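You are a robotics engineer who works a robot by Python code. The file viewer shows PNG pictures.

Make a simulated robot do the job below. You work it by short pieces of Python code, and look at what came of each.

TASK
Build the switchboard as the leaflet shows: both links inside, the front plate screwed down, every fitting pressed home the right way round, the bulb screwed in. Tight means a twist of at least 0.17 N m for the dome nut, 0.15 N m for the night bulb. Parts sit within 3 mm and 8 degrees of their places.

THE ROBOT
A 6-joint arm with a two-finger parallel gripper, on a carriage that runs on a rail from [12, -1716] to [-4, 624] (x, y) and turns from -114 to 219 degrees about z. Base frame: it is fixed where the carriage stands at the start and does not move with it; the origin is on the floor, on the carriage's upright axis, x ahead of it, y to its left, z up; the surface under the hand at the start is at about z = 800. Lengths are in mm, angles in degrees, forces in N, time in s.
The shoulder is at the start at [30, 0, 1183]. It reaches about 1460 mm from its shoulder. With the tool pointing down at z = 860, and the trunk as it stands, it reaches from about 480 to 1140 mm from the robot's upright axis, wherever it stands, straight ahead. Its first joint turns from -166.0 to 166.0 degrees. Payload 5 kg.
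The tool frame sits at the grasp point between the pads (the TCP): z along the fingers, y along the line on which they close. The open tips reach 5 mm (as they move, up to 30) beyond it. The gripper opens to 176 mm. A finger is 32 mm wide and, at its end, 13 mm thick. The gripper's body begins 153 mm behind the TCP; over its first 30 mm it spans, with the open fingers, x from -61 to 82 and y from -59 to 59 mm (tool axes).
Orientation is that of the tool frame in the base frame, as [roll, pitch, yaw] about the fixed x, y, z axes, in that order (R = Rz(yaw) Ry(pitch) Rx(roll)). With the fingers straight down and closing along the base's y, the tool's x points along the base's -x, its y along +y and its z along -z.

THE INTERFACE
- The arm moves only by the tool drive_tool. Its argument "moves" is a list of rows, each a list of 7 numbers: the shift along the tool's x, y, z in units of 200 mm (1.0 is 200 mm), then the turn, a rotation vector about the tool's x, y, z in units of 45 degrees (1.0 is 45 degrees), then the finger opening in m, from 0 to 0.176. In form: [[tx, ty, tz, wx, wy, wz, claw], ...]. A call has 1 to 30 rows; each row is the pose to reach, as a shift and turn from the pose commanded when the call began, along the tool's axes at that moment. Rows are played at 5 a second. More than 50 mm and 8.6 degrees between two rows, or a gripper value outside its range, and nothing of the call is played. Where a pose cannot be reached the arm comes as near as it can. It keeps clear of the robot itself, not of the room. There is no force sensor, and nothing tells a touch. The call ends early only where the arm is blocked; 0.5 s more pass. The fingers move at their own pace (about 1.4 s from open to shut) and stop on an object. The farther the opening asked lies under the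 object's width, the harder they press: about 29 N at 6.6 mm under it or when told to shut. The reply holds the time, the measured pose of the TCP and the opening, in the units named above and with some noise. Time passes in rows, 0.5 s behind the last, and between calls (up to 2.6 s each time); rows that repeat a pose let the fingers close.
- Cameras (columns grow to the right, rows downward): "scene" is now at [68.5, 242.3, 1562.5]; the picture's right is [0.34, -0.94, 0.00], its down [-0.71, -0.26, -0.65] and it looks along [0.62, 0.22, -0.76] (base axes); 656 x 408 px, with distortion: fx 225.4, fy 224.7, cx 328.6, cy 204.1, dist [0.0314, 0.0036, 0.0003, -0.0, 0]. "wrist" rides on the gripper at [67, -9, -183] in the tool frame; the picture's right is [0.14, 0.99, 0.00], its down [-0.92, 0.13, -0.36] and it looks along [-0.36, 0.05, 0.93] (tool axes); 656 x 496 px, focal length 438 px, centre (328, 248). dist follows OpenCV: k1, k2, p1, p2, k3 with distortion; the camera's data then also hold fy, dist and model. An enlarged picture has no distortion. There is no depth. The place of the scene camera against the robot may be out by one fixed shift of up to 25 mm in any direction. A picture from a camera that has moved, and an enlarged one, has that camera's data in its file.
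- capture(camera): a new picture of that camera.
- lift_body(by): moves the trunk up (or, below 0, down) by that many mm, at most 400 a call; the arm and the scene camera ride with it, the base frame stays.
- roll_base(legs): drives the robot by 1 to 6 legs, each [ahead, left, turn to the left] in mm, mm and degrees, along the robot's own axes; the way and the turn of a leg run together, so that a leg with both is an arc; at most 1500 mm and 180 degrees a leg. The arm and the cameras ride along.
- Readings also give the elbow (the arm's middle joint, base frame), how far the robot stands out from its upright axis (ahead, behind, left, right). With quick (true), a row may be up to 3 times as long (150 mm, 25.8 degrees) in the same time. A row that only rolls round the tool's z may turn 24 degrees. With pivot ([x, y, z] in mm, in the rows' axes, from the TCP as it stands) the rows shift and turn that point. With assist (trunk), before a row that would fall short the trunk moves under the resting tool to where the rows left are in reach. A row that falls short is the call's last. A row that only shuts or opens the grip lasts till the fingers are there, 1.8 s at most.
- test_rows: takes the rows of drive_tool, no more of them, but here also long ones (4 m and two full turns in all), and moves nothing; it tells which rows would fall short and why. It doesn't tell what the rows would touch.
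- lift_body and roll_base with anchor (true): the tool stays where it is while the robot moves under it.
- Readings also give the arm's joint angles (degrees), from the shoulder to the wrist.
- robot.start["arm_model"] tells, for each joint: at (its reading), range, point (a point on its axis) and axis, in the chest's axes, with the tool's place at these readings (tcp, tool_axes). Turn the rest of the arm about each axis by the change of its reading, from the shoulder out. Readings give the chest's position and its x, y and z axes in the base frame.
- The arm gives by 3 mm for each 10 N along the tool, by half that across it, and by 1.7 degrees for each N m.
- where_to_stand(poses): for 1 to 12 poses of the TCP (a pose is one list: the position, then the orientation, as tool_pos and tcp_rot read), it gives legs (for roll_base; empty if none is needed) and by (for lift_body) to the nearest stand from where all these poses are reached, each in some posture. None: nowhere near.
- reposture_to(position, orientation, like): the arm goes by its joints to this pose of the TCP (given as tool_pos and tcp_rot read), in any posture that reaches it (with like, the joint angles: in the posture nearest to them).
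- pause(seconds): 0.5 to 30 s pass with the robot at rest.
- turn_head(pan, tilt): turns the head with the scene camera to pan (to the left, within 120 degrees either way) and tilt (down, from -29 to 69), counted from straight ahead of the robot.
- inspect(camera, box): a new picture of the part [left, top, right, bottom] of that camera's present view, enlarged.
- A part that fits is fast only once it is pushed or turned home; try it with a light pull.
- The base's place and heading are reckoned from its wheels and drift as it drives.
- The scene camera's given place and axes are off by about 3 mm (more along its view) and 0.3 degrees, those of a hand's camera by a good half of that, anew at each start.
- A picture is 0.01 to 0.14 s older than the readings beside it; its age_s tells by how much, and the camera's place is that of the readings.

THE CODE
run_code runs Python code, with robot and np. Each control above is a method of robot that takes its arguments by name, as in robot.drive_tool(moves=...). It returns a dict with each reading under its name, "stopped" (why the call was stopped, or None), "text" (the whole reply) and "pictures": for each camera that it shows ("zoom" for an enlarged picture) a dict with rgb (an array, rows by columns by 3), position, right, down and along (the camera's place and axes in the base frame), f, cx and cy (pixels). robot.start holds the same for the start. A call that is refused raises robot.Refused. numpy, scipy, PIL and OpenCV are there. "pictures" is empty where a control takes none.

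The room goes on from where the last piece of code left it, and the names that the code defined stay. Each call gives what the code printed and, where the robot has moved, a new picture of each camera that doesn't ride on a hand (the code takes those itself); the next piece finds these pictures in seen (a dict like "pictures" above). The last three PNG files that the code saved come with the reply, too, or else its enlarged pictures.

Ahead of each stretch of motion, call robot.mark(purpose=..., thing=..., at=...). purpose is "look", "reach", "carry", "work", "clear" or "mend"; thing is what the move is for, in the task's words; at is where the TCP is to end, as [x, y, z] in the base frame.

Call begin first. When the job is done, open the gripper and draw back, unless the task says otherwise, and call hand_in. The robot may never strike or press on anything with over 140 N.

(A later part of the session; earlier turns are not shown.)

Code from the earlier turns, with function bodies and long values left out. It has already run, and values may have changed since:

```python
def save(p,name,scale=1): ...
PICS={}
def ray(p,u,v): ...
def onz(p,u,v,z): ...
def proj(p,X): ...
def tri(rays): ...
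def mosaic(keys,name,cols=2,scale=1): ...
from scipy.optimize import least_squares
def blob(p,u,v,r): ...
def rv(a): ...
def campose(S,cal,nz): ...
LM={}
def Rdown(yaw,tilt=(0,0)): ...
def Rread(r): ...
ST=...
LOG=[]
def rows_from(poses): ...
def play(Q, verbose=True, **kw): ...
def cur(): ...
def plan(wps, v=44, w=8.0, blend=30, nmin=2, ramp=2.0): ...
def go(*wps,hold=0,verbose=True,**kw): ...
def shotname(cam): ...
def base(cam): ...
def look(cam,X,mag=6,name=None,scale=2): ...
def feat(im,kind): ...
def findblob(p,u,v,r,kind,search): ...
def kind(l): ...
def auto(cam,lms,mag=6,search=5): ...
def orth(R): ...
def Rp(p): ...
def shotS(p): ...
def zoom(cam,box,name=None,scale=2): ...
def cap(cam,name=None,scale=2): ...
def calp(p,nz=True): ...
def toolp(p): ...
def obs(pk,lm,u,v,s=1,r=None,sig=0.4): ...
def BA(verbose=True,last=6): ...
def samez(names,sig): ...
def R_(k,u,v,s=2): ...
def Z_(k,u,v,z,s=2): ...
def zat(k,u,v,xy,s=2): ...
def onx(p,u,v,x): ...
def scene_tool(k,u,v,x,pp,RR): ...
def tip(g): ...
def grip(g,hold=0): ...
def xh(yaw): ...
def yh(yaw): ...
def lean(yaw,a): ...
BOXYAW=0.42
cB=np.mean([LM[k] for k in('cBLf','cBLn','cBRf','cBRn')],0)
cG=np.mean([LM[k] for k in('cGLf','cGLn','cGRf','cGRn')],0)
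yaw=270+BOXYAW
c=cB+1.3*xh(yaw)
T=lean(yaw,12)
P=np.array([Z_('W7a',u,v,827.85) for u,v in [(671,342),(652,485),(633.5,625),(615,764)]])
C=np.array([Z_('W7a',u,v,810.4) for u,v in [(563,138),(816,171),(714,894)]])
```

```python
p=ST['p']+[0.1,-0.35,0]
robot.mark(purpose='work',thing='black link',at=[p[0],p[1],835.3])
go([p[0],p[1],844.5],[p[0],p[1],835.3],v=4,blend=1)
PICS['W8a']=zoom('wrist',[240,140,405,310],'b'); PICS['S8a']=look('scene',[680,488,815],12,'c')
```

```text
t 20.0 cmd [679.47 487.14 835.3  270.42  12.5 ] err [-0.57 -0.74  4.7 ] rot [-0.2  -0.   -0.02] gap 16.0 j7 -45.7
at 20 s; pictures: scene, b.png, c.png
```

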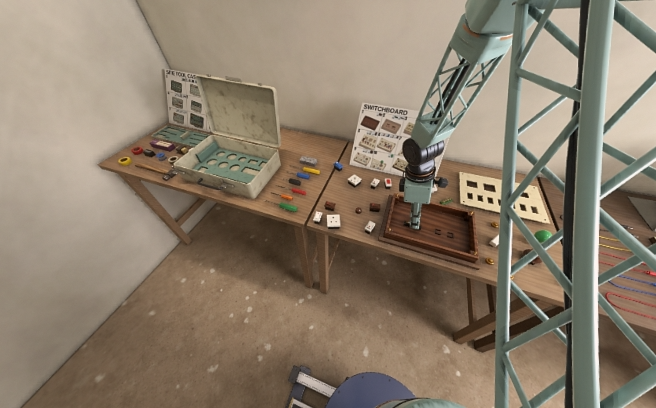

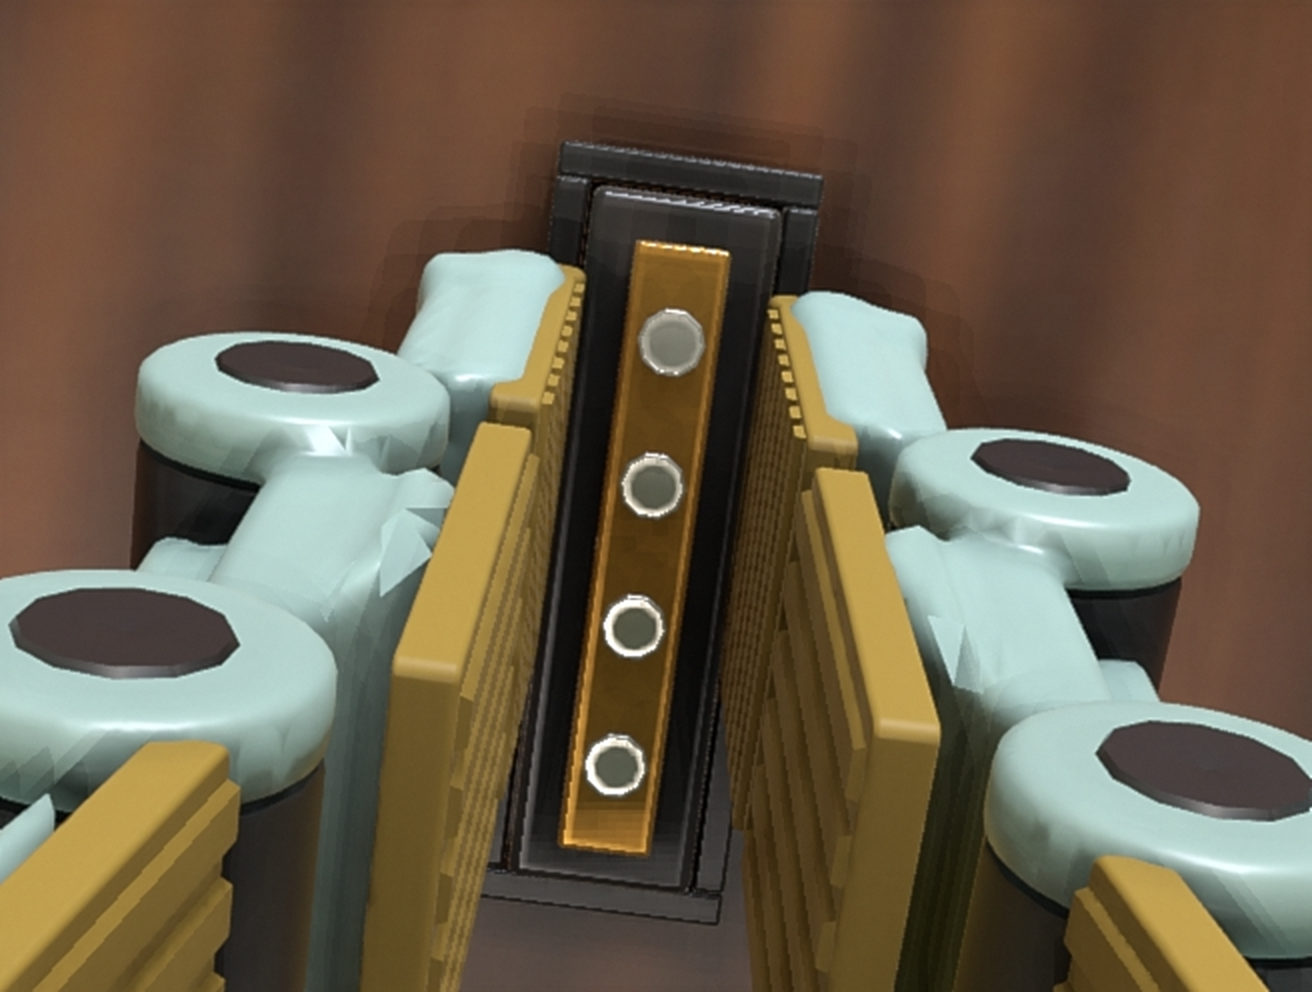

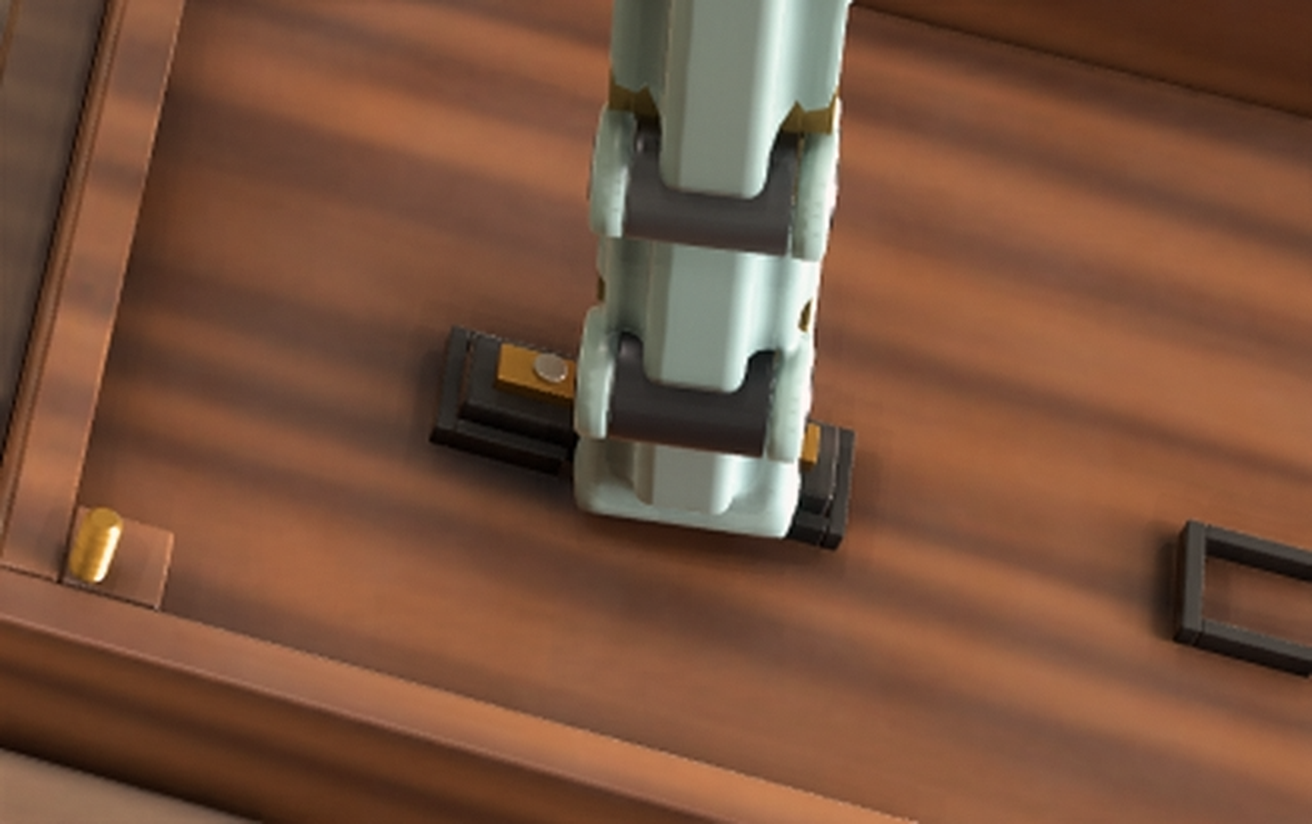

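```python
def camfix(k,pix,X,s=2):
    # translation of the camera that best explains known points
    q=calp(PICS[k] if isinstance(k,str) else k,False); pix=np.array(pix,float)/s
    def f(t):
        q2=dict(q);q2['position']=q['position']+t; return (proj(q2,X)-pix).ravel()
    r=least_squares(f,np.zeros(3)); return r.x,np.abs(r.fun).max()
print('real - cmd',camfix('W8a',[(562,141),(825,175),(719,925)],C))
print('screw z',zat('S7a',561,337,[679.25,506.64]),zat('S8a',549,367,[679.35,506.3]))
go([*ST['p'][:2],841.3],v=4)
PICS['W9a']=zoom('wrist',[240,140,405,310],'b'); PICS['S9a']=look('scene',[680,488,815],12,'c')
```

```text
real - cmd (array([ 0.08, -0.12,  3.47]), np.float64(0.09035700113383882))
screw z (np.float64(827.5199867815035), np.float64(0.5931208864609451)) (np.float64(819.1909355401968), np.float64(0.957747676149631))
t 20.8 cmd [679.47 487.14 841.3  270.42  12.5 ] err [-0.47 -0.84 -1.2 ] rot [ 0.1   0.1  -0.04] gap 16.0 j7 -46.1
at 21 s; pictures: scene, b.png, c.png
```

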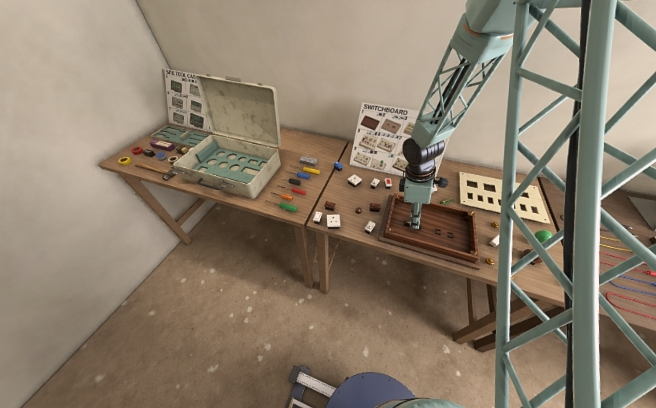

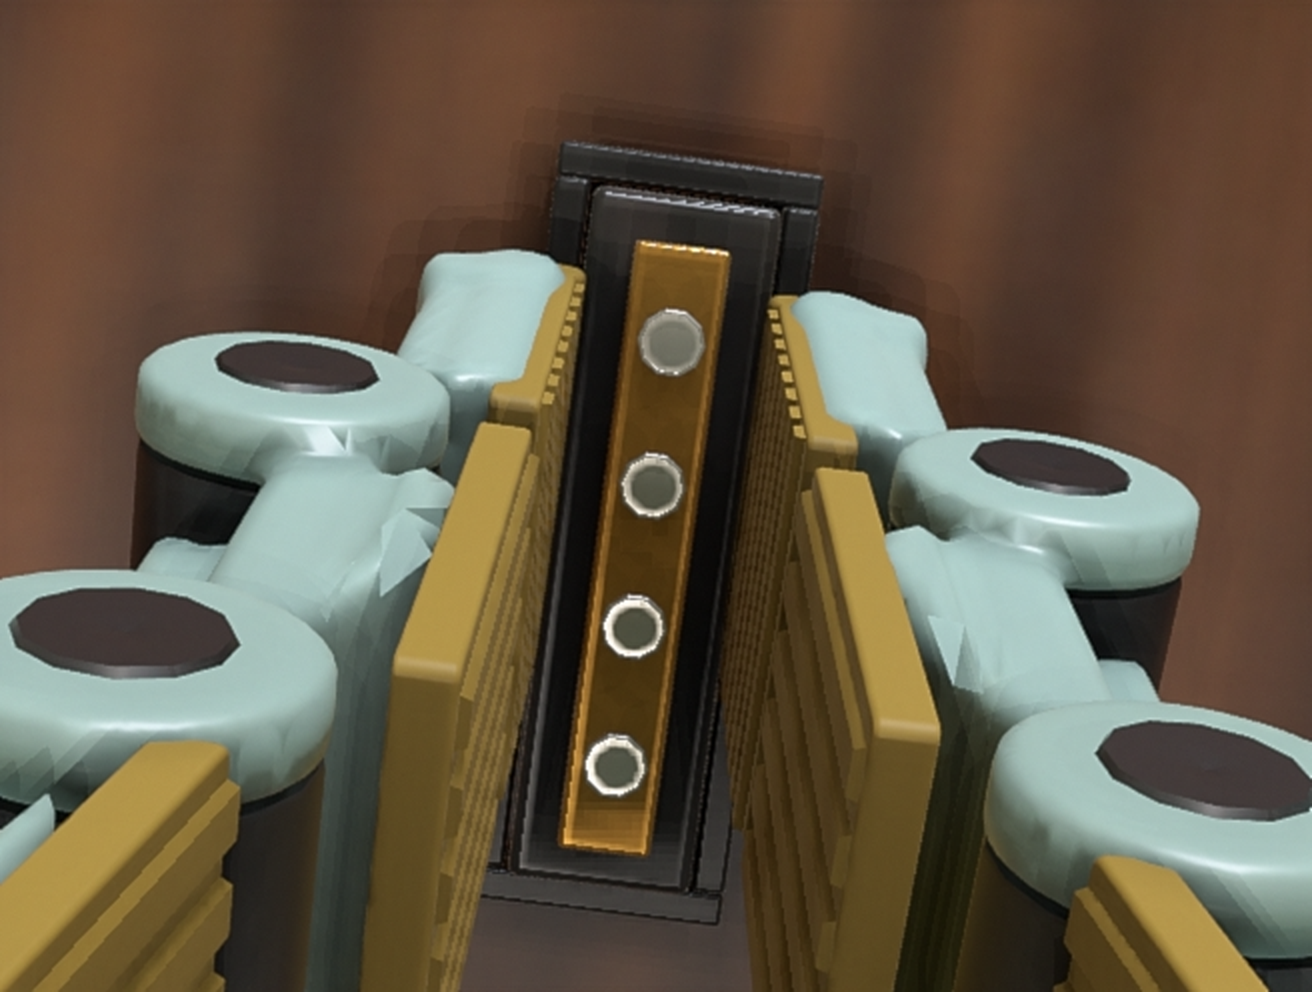

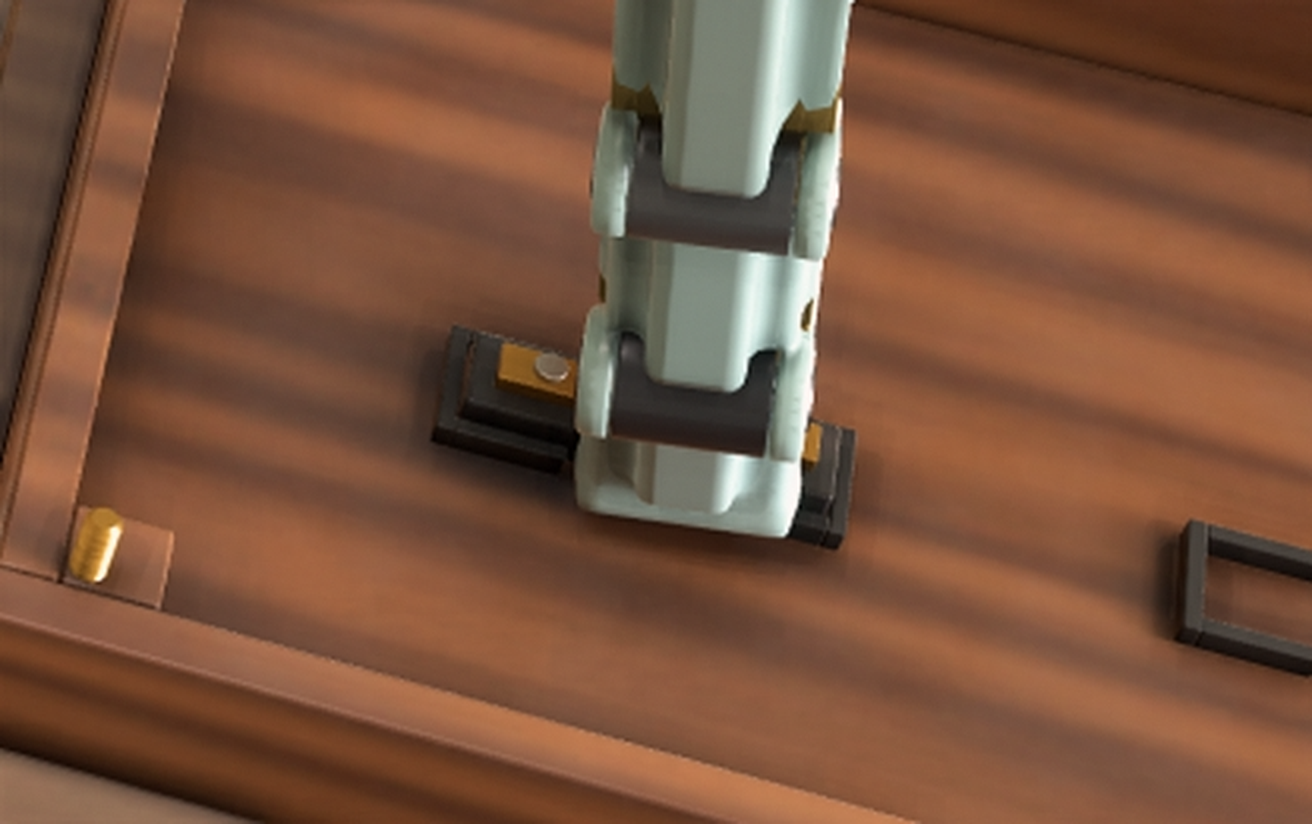

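```python
p=ST['p'].copy()
robot.mark(purpose='clear',thing='black link',at=[p[0],p[1],895])
play([[p[0],p[1],839.5,ST['yaw'],26]]*2)
g=np.mean([LM['gr%d'%i] for i in range(4)],0); yaw=180+np.degrees(np.arctan2(*(LM['gr0']-LM['gr3'])[[1,0]])); c=g+1.3*xh(yaw); T=lean(yaw,12); print(g,yaw)
robot.mark(purpose='reach',thing='green link',at=[c[0],c[1],830.8])
go([p[0],p[1],900],[c[0],c[1],900,yaw,28,*T],[c[0],c[1],830.8,yaw,27,*T])
PICS['W11a']=zoom('wrist',[240,140,405,310],'a')
r=grip(12.5)
PICS['W12a']=zoom('wrist',[240,140,405,310],'b'); PICS['S12a']=look('scene',[680,430,815],6,'c')
```

```text
t 21.7 cmd [679.47 487.14 839.5  270.42  26.  ] err [-0.47 -0.94  0.9 ] rot [ 0.1   0.   -0.02] gap 26.6 j7 -46.1 
[869.72 362.47 811.17] 314.5924010031394
t 24.2 cmd [870.64 361.55 830.8  314.59  27.  ] err [0.56 1.65 2.2 ] rot [-0.07  0.07 -0.21] gap 26.6 j7 -110.9 
t 24.7 cmd [870.64 361.55 830.8  314.59  12.5 ] err [0.76 1.75 2.  ] rot [ 0.   -0.   -0.19] gap 16.1 j7 -110.8
at 25 s; pictures: scene, a.png, b.png, c.png
```

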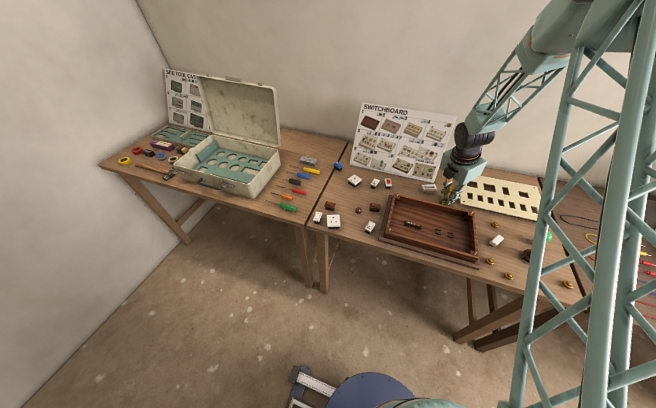

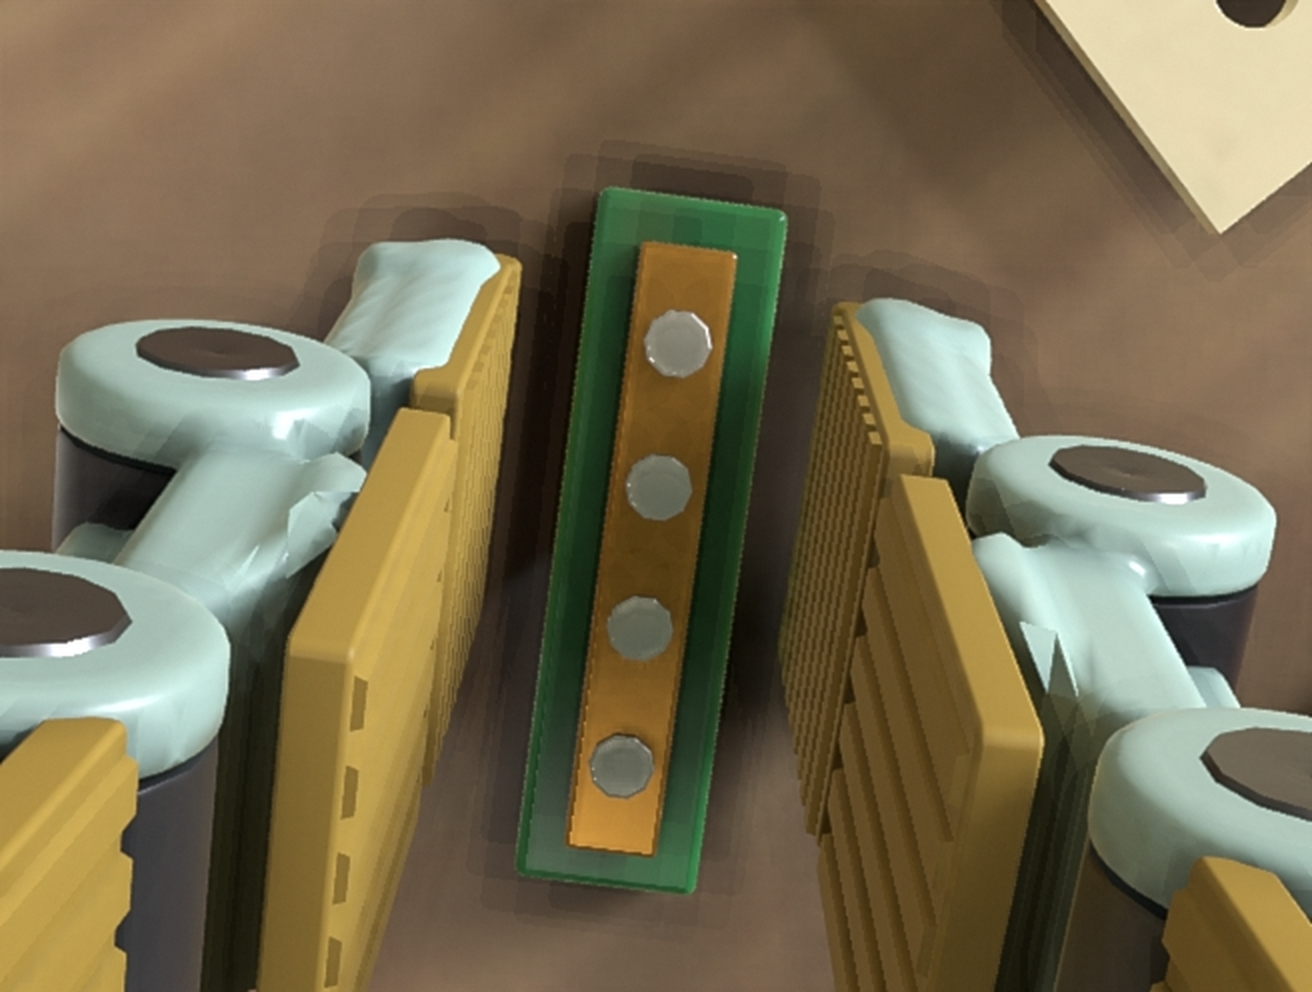

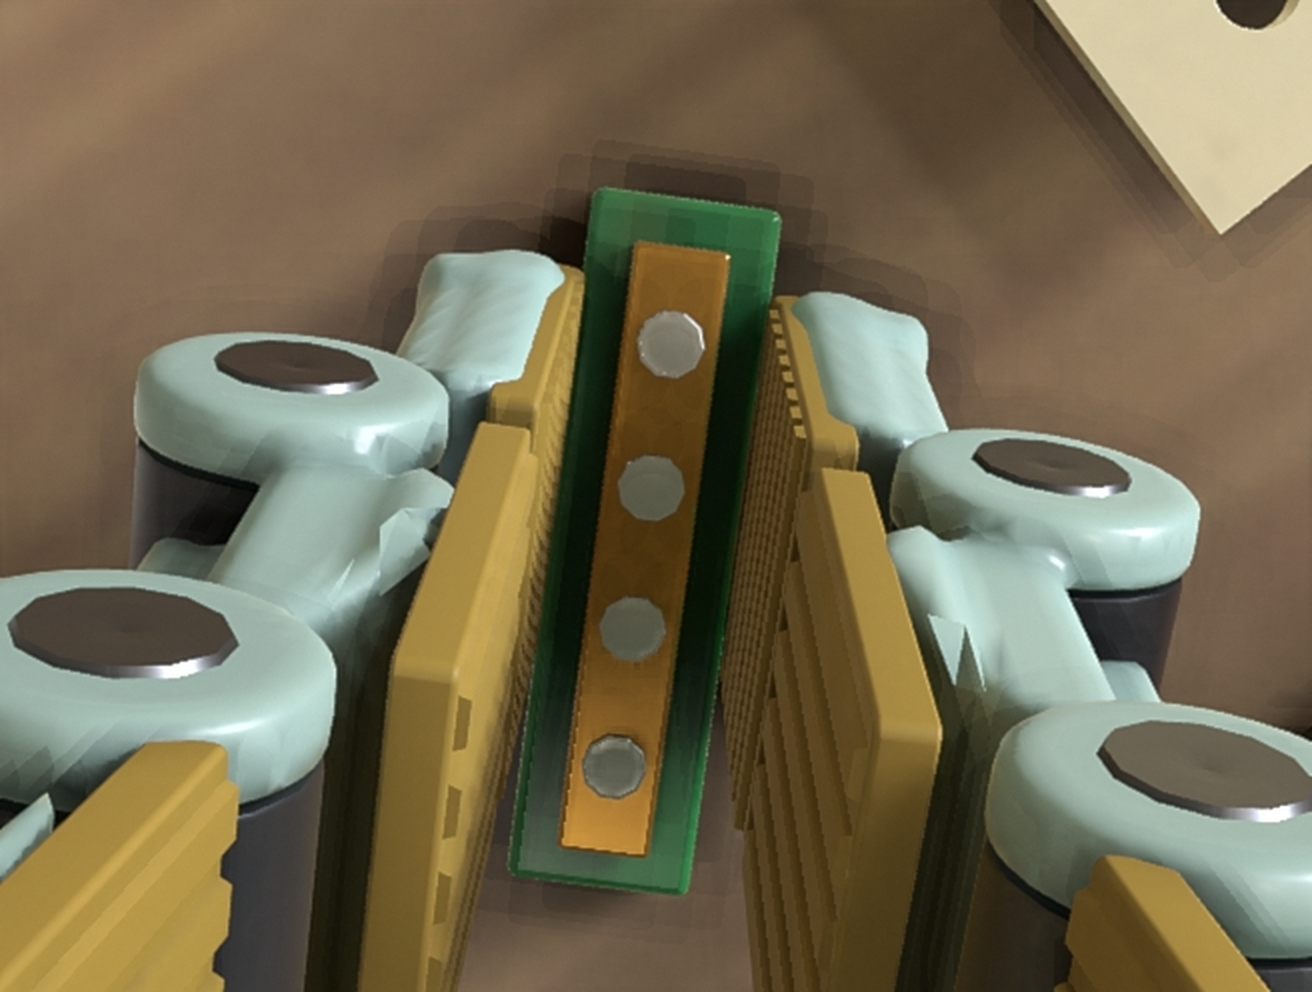

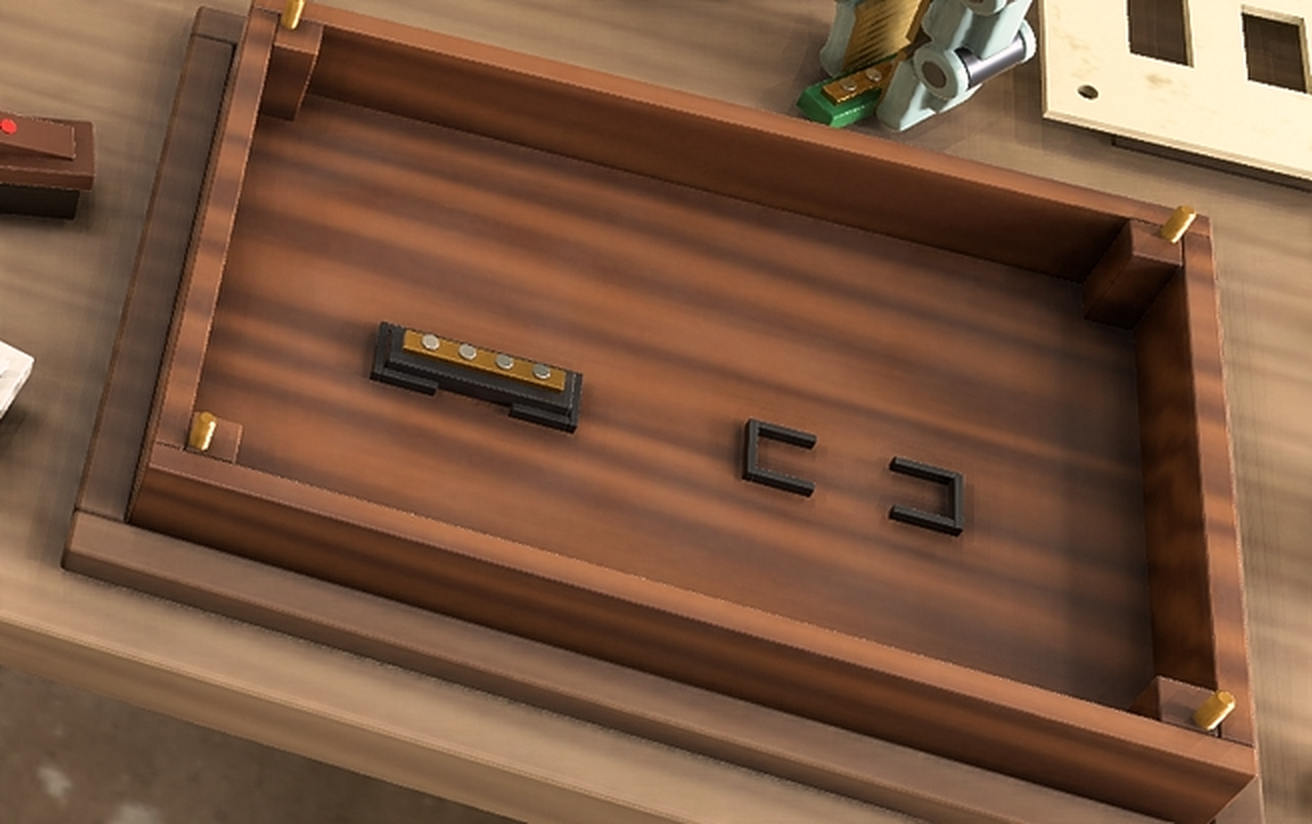

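```python
PICS['W12b']=zoom('wrist',[380,60,545,185])
yaw=270+BOXYAW; c=cG+1.3*xh(yaw)+[0.1,-0.4,0]; T=lean(yaw,12)
robot.mark(purpose='carry',thing='green link',at=[c[0],c[1],838.5])
p=ST['p'].copy()
go([p[0],p[1],897],[c[0],c[1],897,yaw,12.5,*T],[c[0],c[1],847.5,yaw,12.5,*T])
cap('wrist','a'); PICS['W13a']=zoom('wrist',[240,140,405,310],'b')
```

```text
t 27.2 cmd [680.28 367.44 847.5  270.42  12.5 ] err [-0.98  0.96  1.2 ] rot [-0.    0.2   0.24] gap 16.1 j7 -50.7
at 27 s; pictures: scene, a.png, b.png
```

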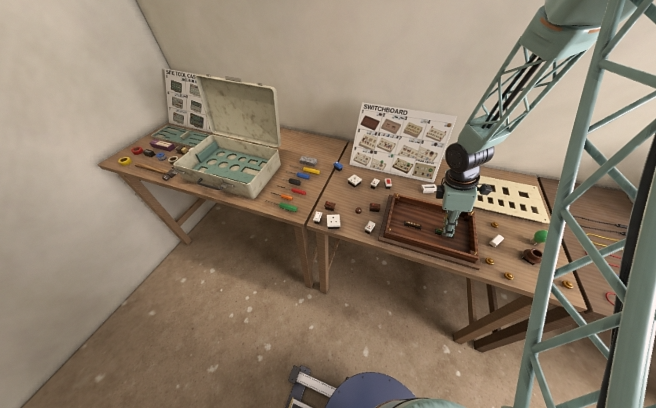

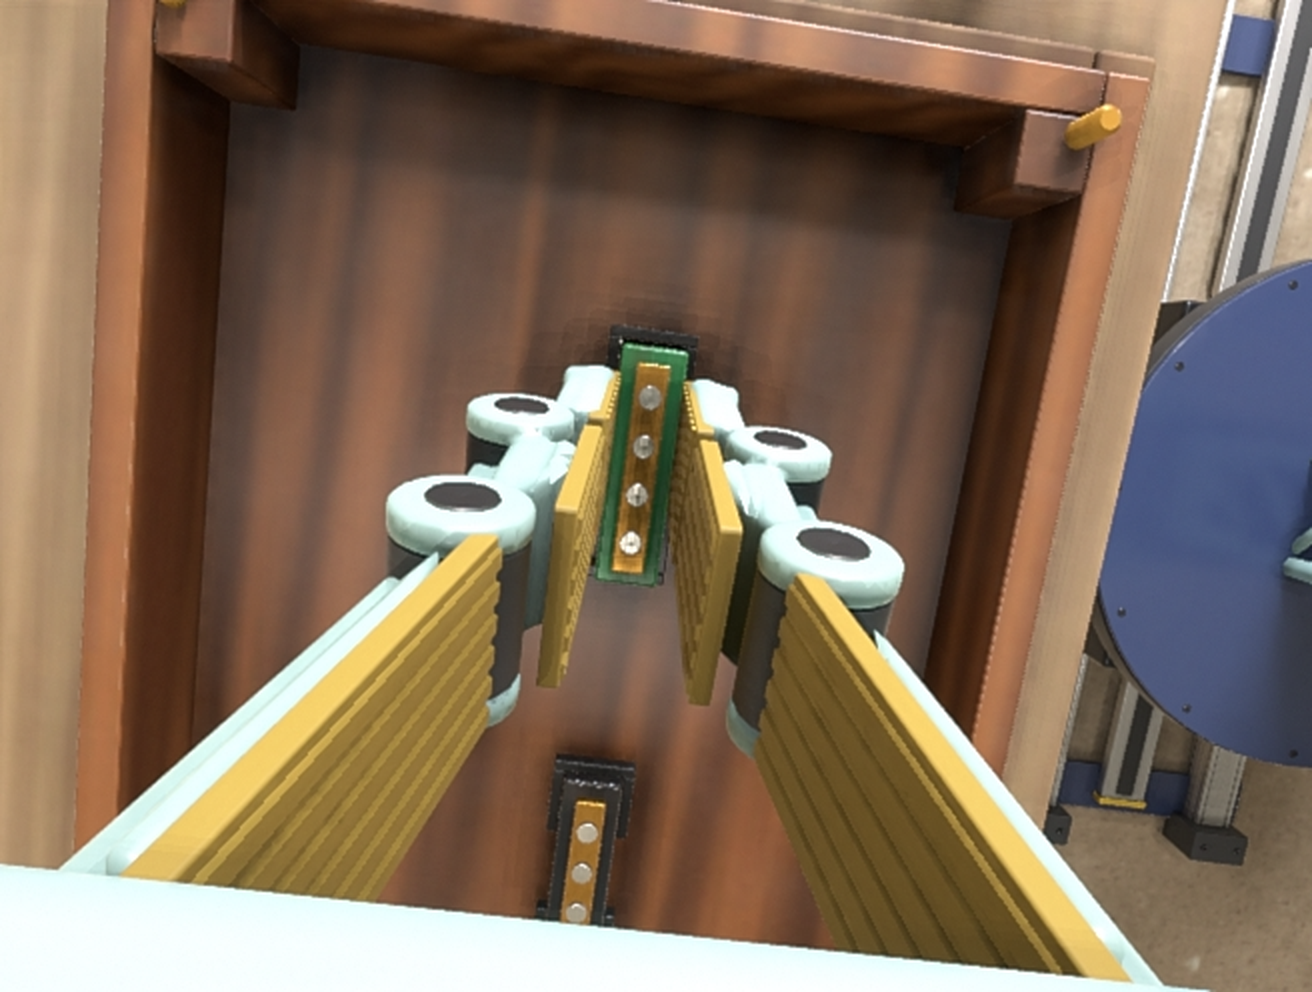

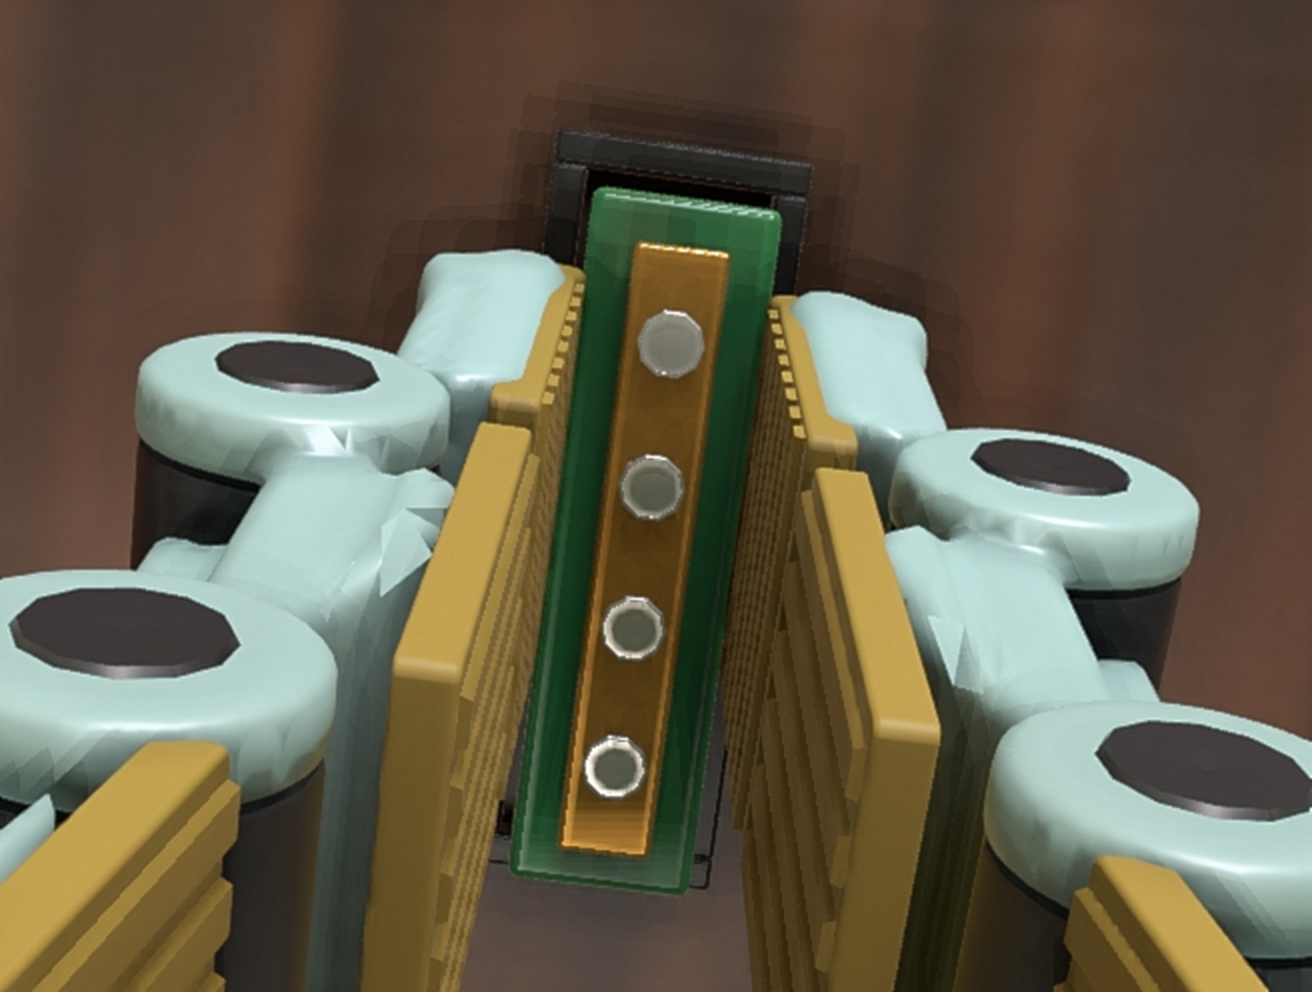

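```python
P=np.array([Z_('W13a',u,v,827.85) for u,v in [(670.5,344),(652,486.5),(633.5,627),(614.5,766)]])
C=np.array([Z_('W13a',u,v,810.4) for u,v in [(559,129),(813,163),(709,888)]]); d=(C[0]+C[2])/2-P.mean(0); print(d,np.degrees(np.arctan2(*(P[3]-P[0])[[1,0]])),np.degrees(np.arctan2(*(C[2]-C[1])[[1,0]])))
PICS['W13b']=zoom('wrist',[490,20,600,103])
p=ST['p']+[d[0],d[1]+0.05,0]
robot.mark(purpose='work',thing='green link',at=[p[0],p[1],835.3])
go([p[0],p[1],844.5],[p[0],p[1],835.3],v=4,blend=1)
PICS['W14a']=zoom('wrist',[240,140,405,310],'a')
if LOG[-1]['e'][2]<6:
    go([*ST['p'][:2],840.3],v=4)
    PICS['W15a']=zoom('wrist',[240,140,405,310],'b')
```

```text
[  0.61  -1.19 -17.45] 90.43474498372103 90.23064669515607
t 28.6 cmd [680.89 366.3  835.3  270.42  12.5 ] err [0.21 0.9  5.2 ] rot [-0.    0.29  0.22] gap 16.1 j7 -49.9 
t 29.5 cmd [680.89 366.3  840.3  270.42  12.5 ] err [-0.19  1.   -0.8 ] rot [-0.    0.2   0.24] gap 16.1 j7 -49.8
at 30 s; pictures: scene, a.png, b.png
```

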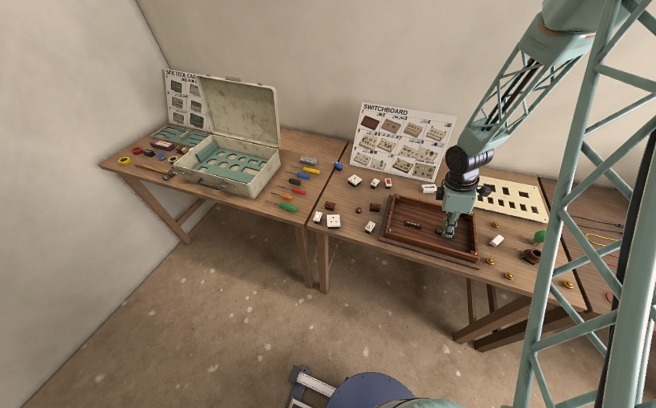

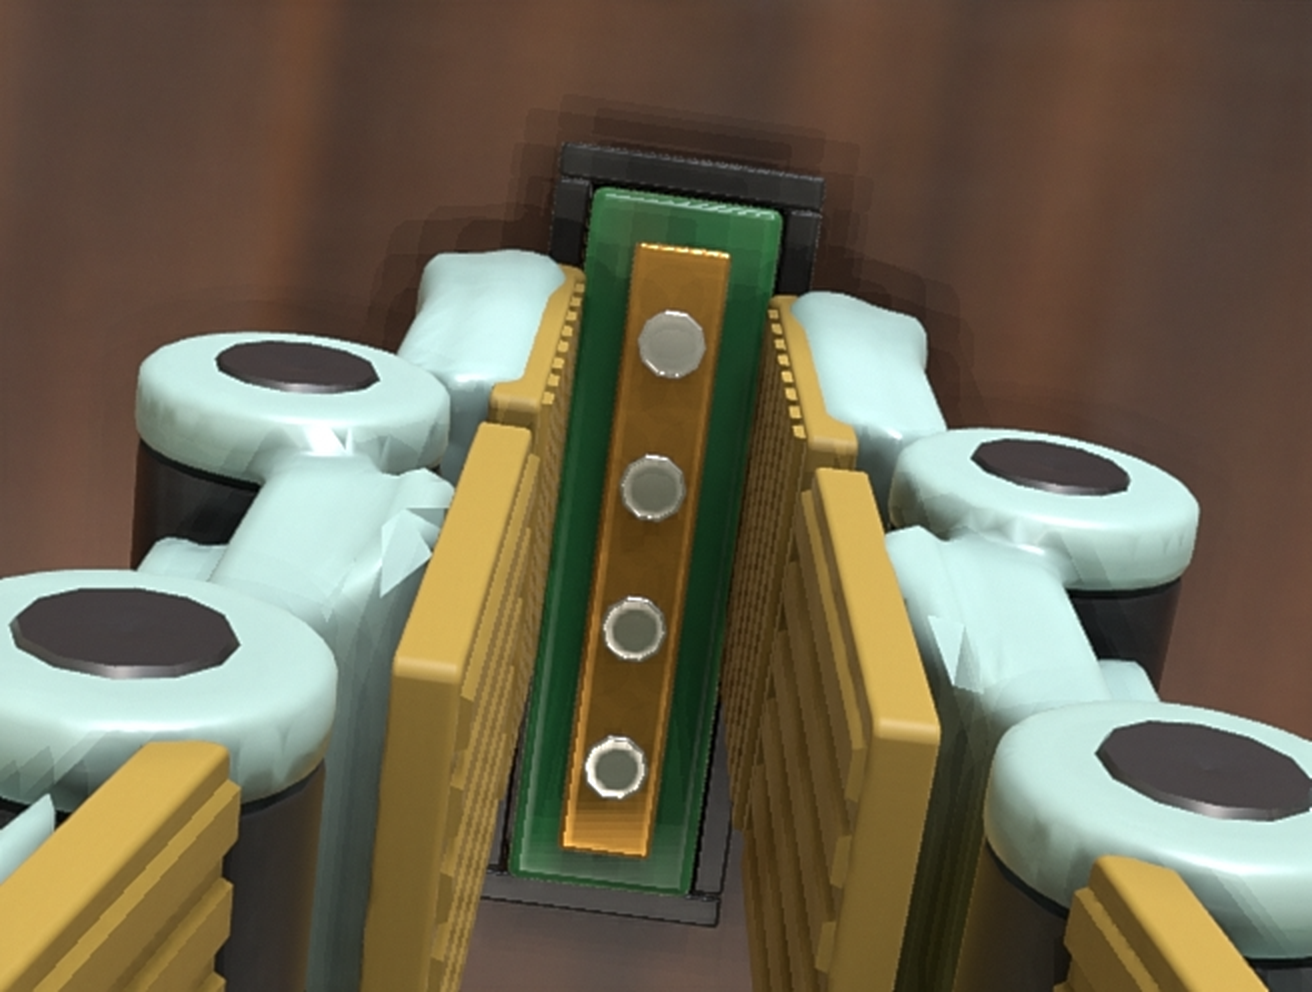

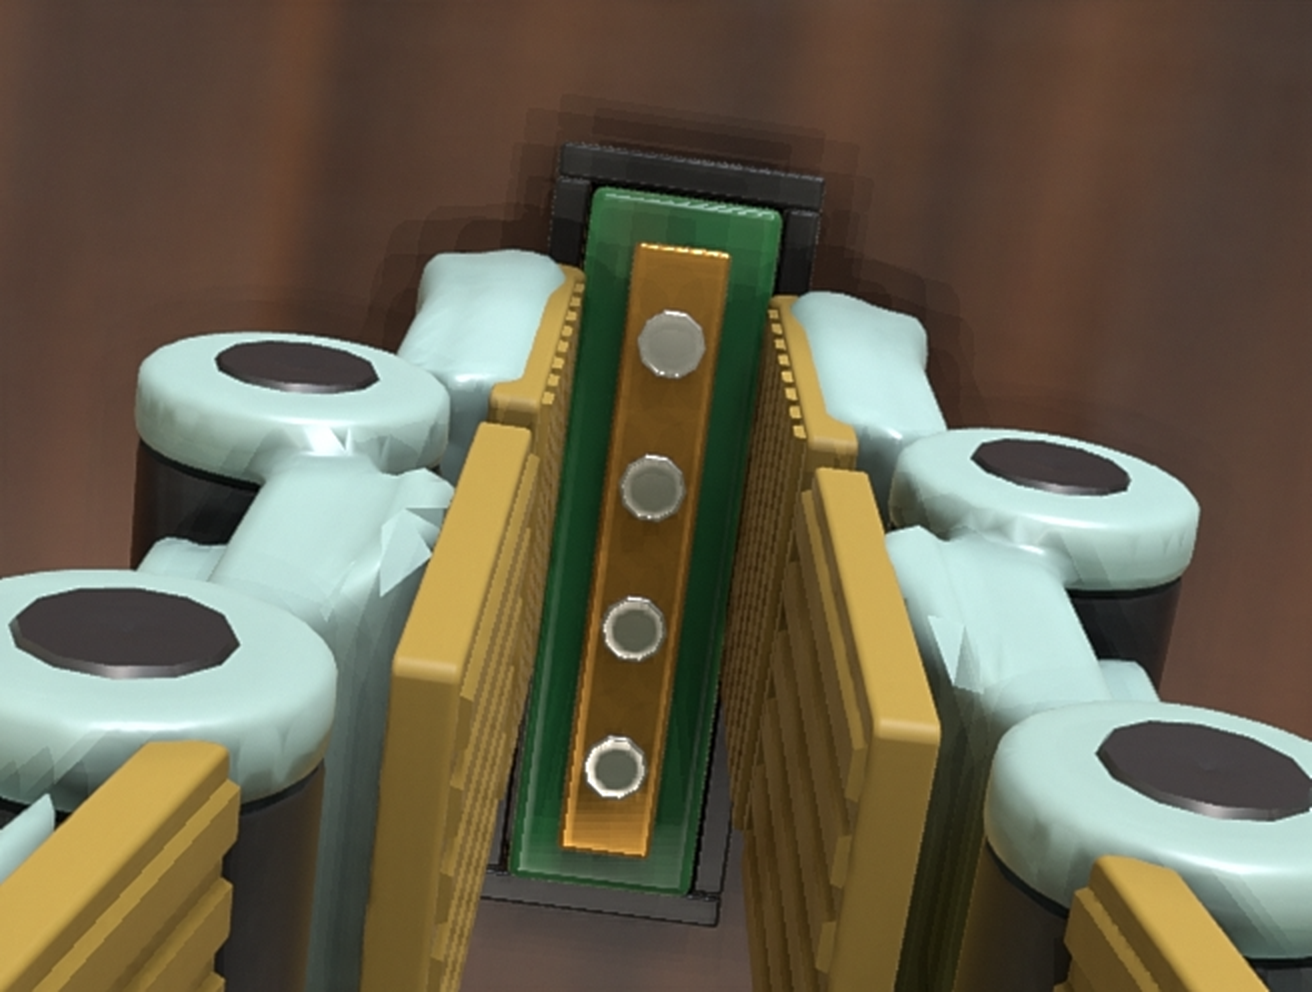

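```python
H=np.array([LM[k] for k in('pFL','pFR','pNR','pNL')]); pc=H.mean(0)
pyaw=np.degrees(np.mean([np.arctan2(*(H[0]-H[3])[[1,0]]),np.arctan2(*(H[1]-H[2])[[1,0]])])*0.3+0.7*(np.mean([np.arctan2(*(H[0]-H[1])[[1,0]]),np.arctan2(*(H[3]-H[2])[[1,0]])])-np.pi/2)); print(pc,pyaw)
def toplate(X): return ((np.array(X)-pc)@rv([0,0,pyaw]))[...,:2]
print('holes',toplate(H))
for nm,pts in dict(w1=[(458,206),(561,226),(545,290),(441,267)],w2=[(620,237),(731,257),(717,333),(604,309)],w3=[(797,273),(858,283),(847,362),(784,348)],w4=[(944,315),(1036,332),(1032,390),(940,370)],s1=[(419,331),(471,341),(453,402),(401,390)],s4=[(708,393),(762,403),(751,470),(696,457)],s7=[(1012,461),(1070,473),(1065,541),(1006,528)],edge=[(414,124),(1153,274),(1139,631),(308,438)]).items():
    X=toplate([Z_('S0c',u,v,817.6) for u,v in pts]); print(nm,X.mean(0),'size',(X[0,0]+X[1,0]-X[2,0]-X[3,0])/2,(X[0,1]+X[3,1]-X[1,1]-X[2,1])/2)
print('thick',zat('S0c',1138,638,Z_('S0c',1139,631,817.6)), 'batten',toplate([Z_('S0c',380,473,798.5),Z_('S0c',1040,626,798.5)]))
PICS['S15a']=look('scene',[1010,150,815],7,'a')
PICS['S15b']=look('scene',[690,430,830],6,'b')
```

```text
[973.78 150.89 817.58] 0.41553218571432515
holes [[  96.13  145.86]
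 [  95.84 -145.89]
 [ -95.82 -145.91]
 [ -96.15  145.94]]
w1 [ 35.56 107.57] size 44.622946347072975 44.94226265514381
w2 [34.89 35.95] size 51.42381305366934 47.1930494035884
w3 [ 35.11 -28.21] size 52.349833013468775 25.491900772350224
w4 [ 35.13 -95.93] size 37.238652811871766 36.90931968818698
s1 [-50.22 119.61] size 39.35295551823223 21.66042496472521
s4 [-49.52   0.03] size 40.866881748527135 21.662124128760638
s7 [ -49.88 -120.08] size 40.22766490307618 22.15502009350635
edge [-0.26  0.31] size 220.5427463068521 319.8690435141151
thick (np.float64(814.2398505357946), np.float64(0.8748721789121644)) batten [[-100.62  129.76]
 [ -99.57 -129.39]]
at 30 s; pictures: a.png, b.png
```

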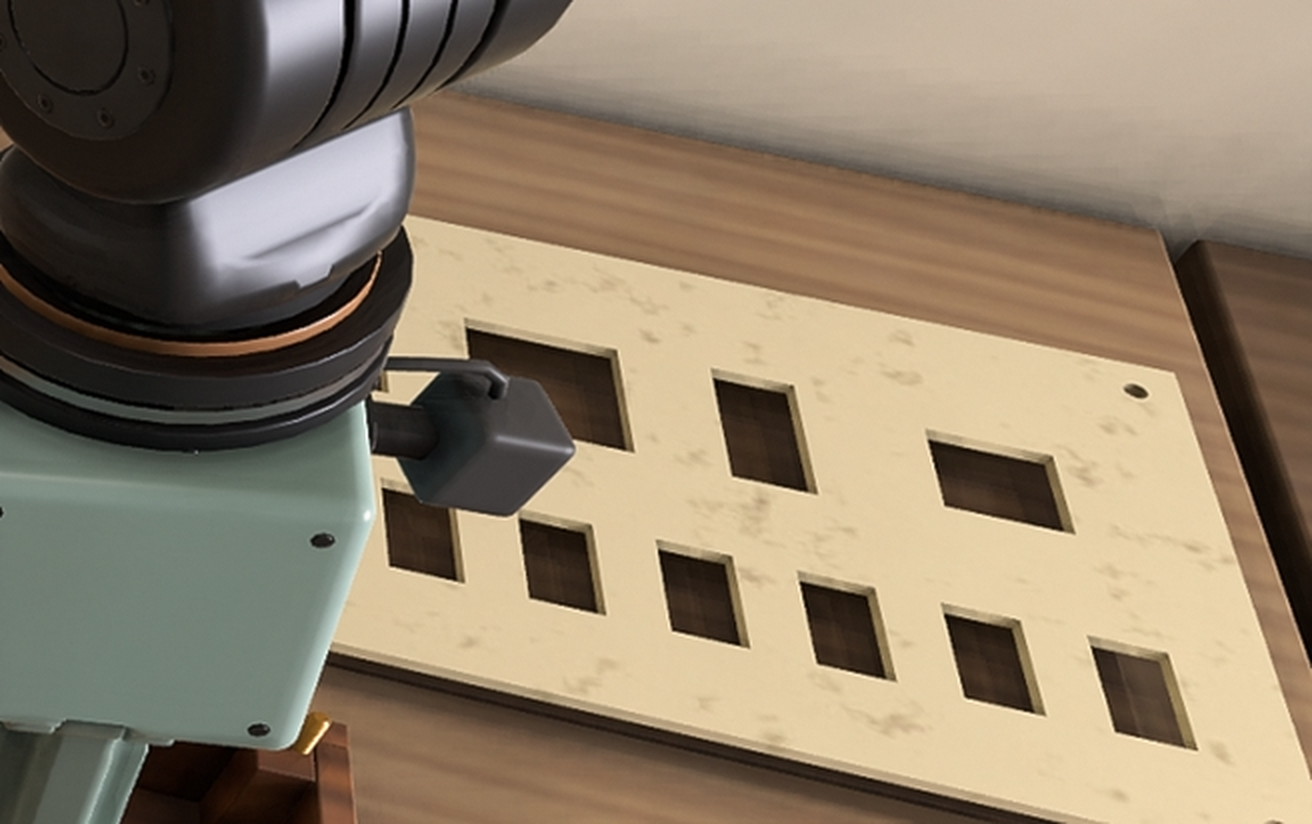

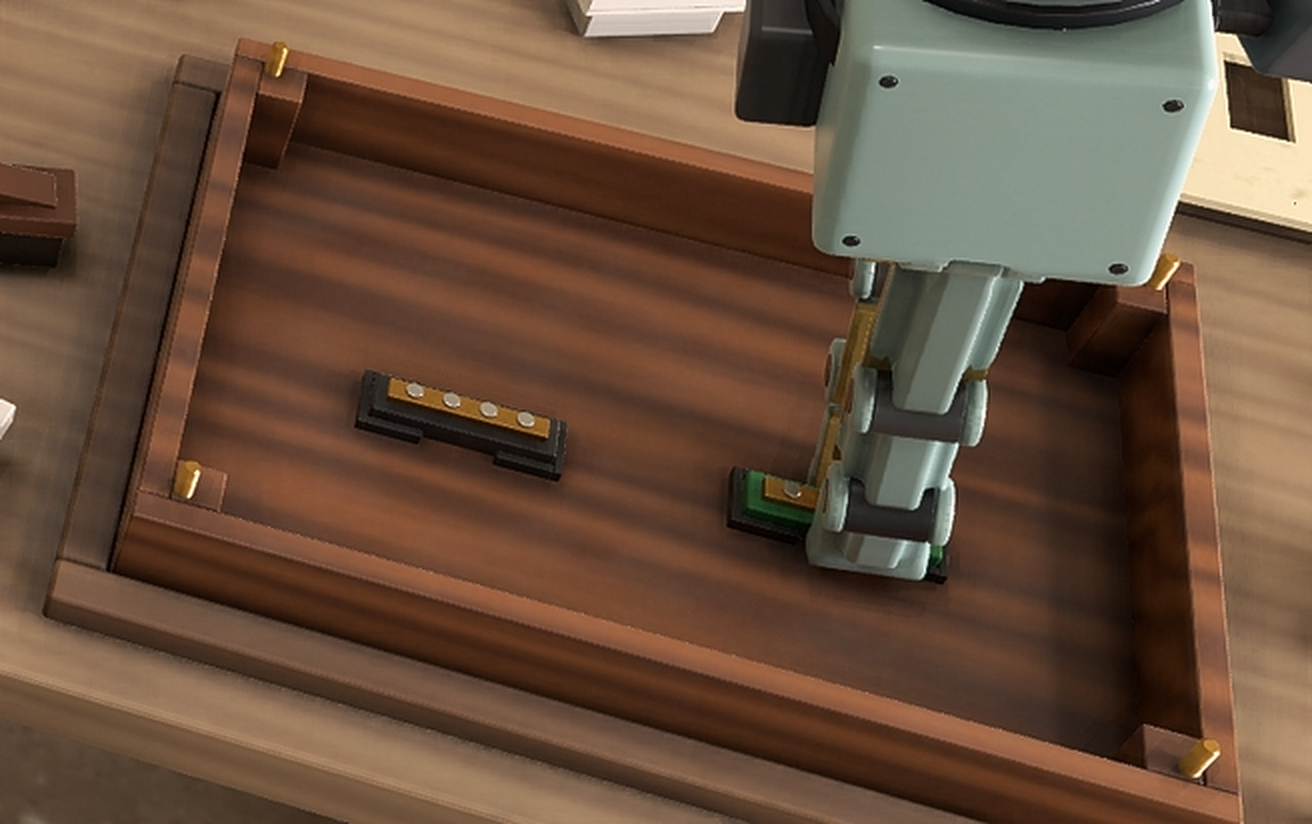

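```python
p=ST['p'].copy()
robot.mark(purpose='clear',thing='green link',at=[p[0],p[1],895])
play([[p[0],p[1],839.3,ST['yaw'],26]]*2)
def fromplate(x,y,z=817.6): return pc+rv([0,0,pyaw])@[x,y,z-pc[2]]
c=fromplate(28,-1.5)
robot.mark(purpose='reach',thing='front plate',at=[c[0],c[1],836])
go([p[0],p[1],905],[c[0],c[1],905,180+pyaw,37,0,0],[c[0],c[1],875])
cap('wrist','a'); PICS['W17a']=zoom('wrist',[200,130,460,326],'b');PICS['S17a']=look('scene',[690,430,830],6,'c')
```

```text
t 30.3 cmd [680.89 366.3  839.3  270.42  26.  ] err [-0.19 -1.2   0.7 ] rot [0.1  0.29 0.22] gap 26.4 j7 -50.4 
t 34.0 cmd [1001.79  149.6   875.    180.42   37.  ] err [ 0.41 -0.7   1.  ] rot [ 0.1   0.1  -0.12] gap 37.3 j7 -14.5
at 34 s; pictures: scene, a.png, b.png, c.png
```

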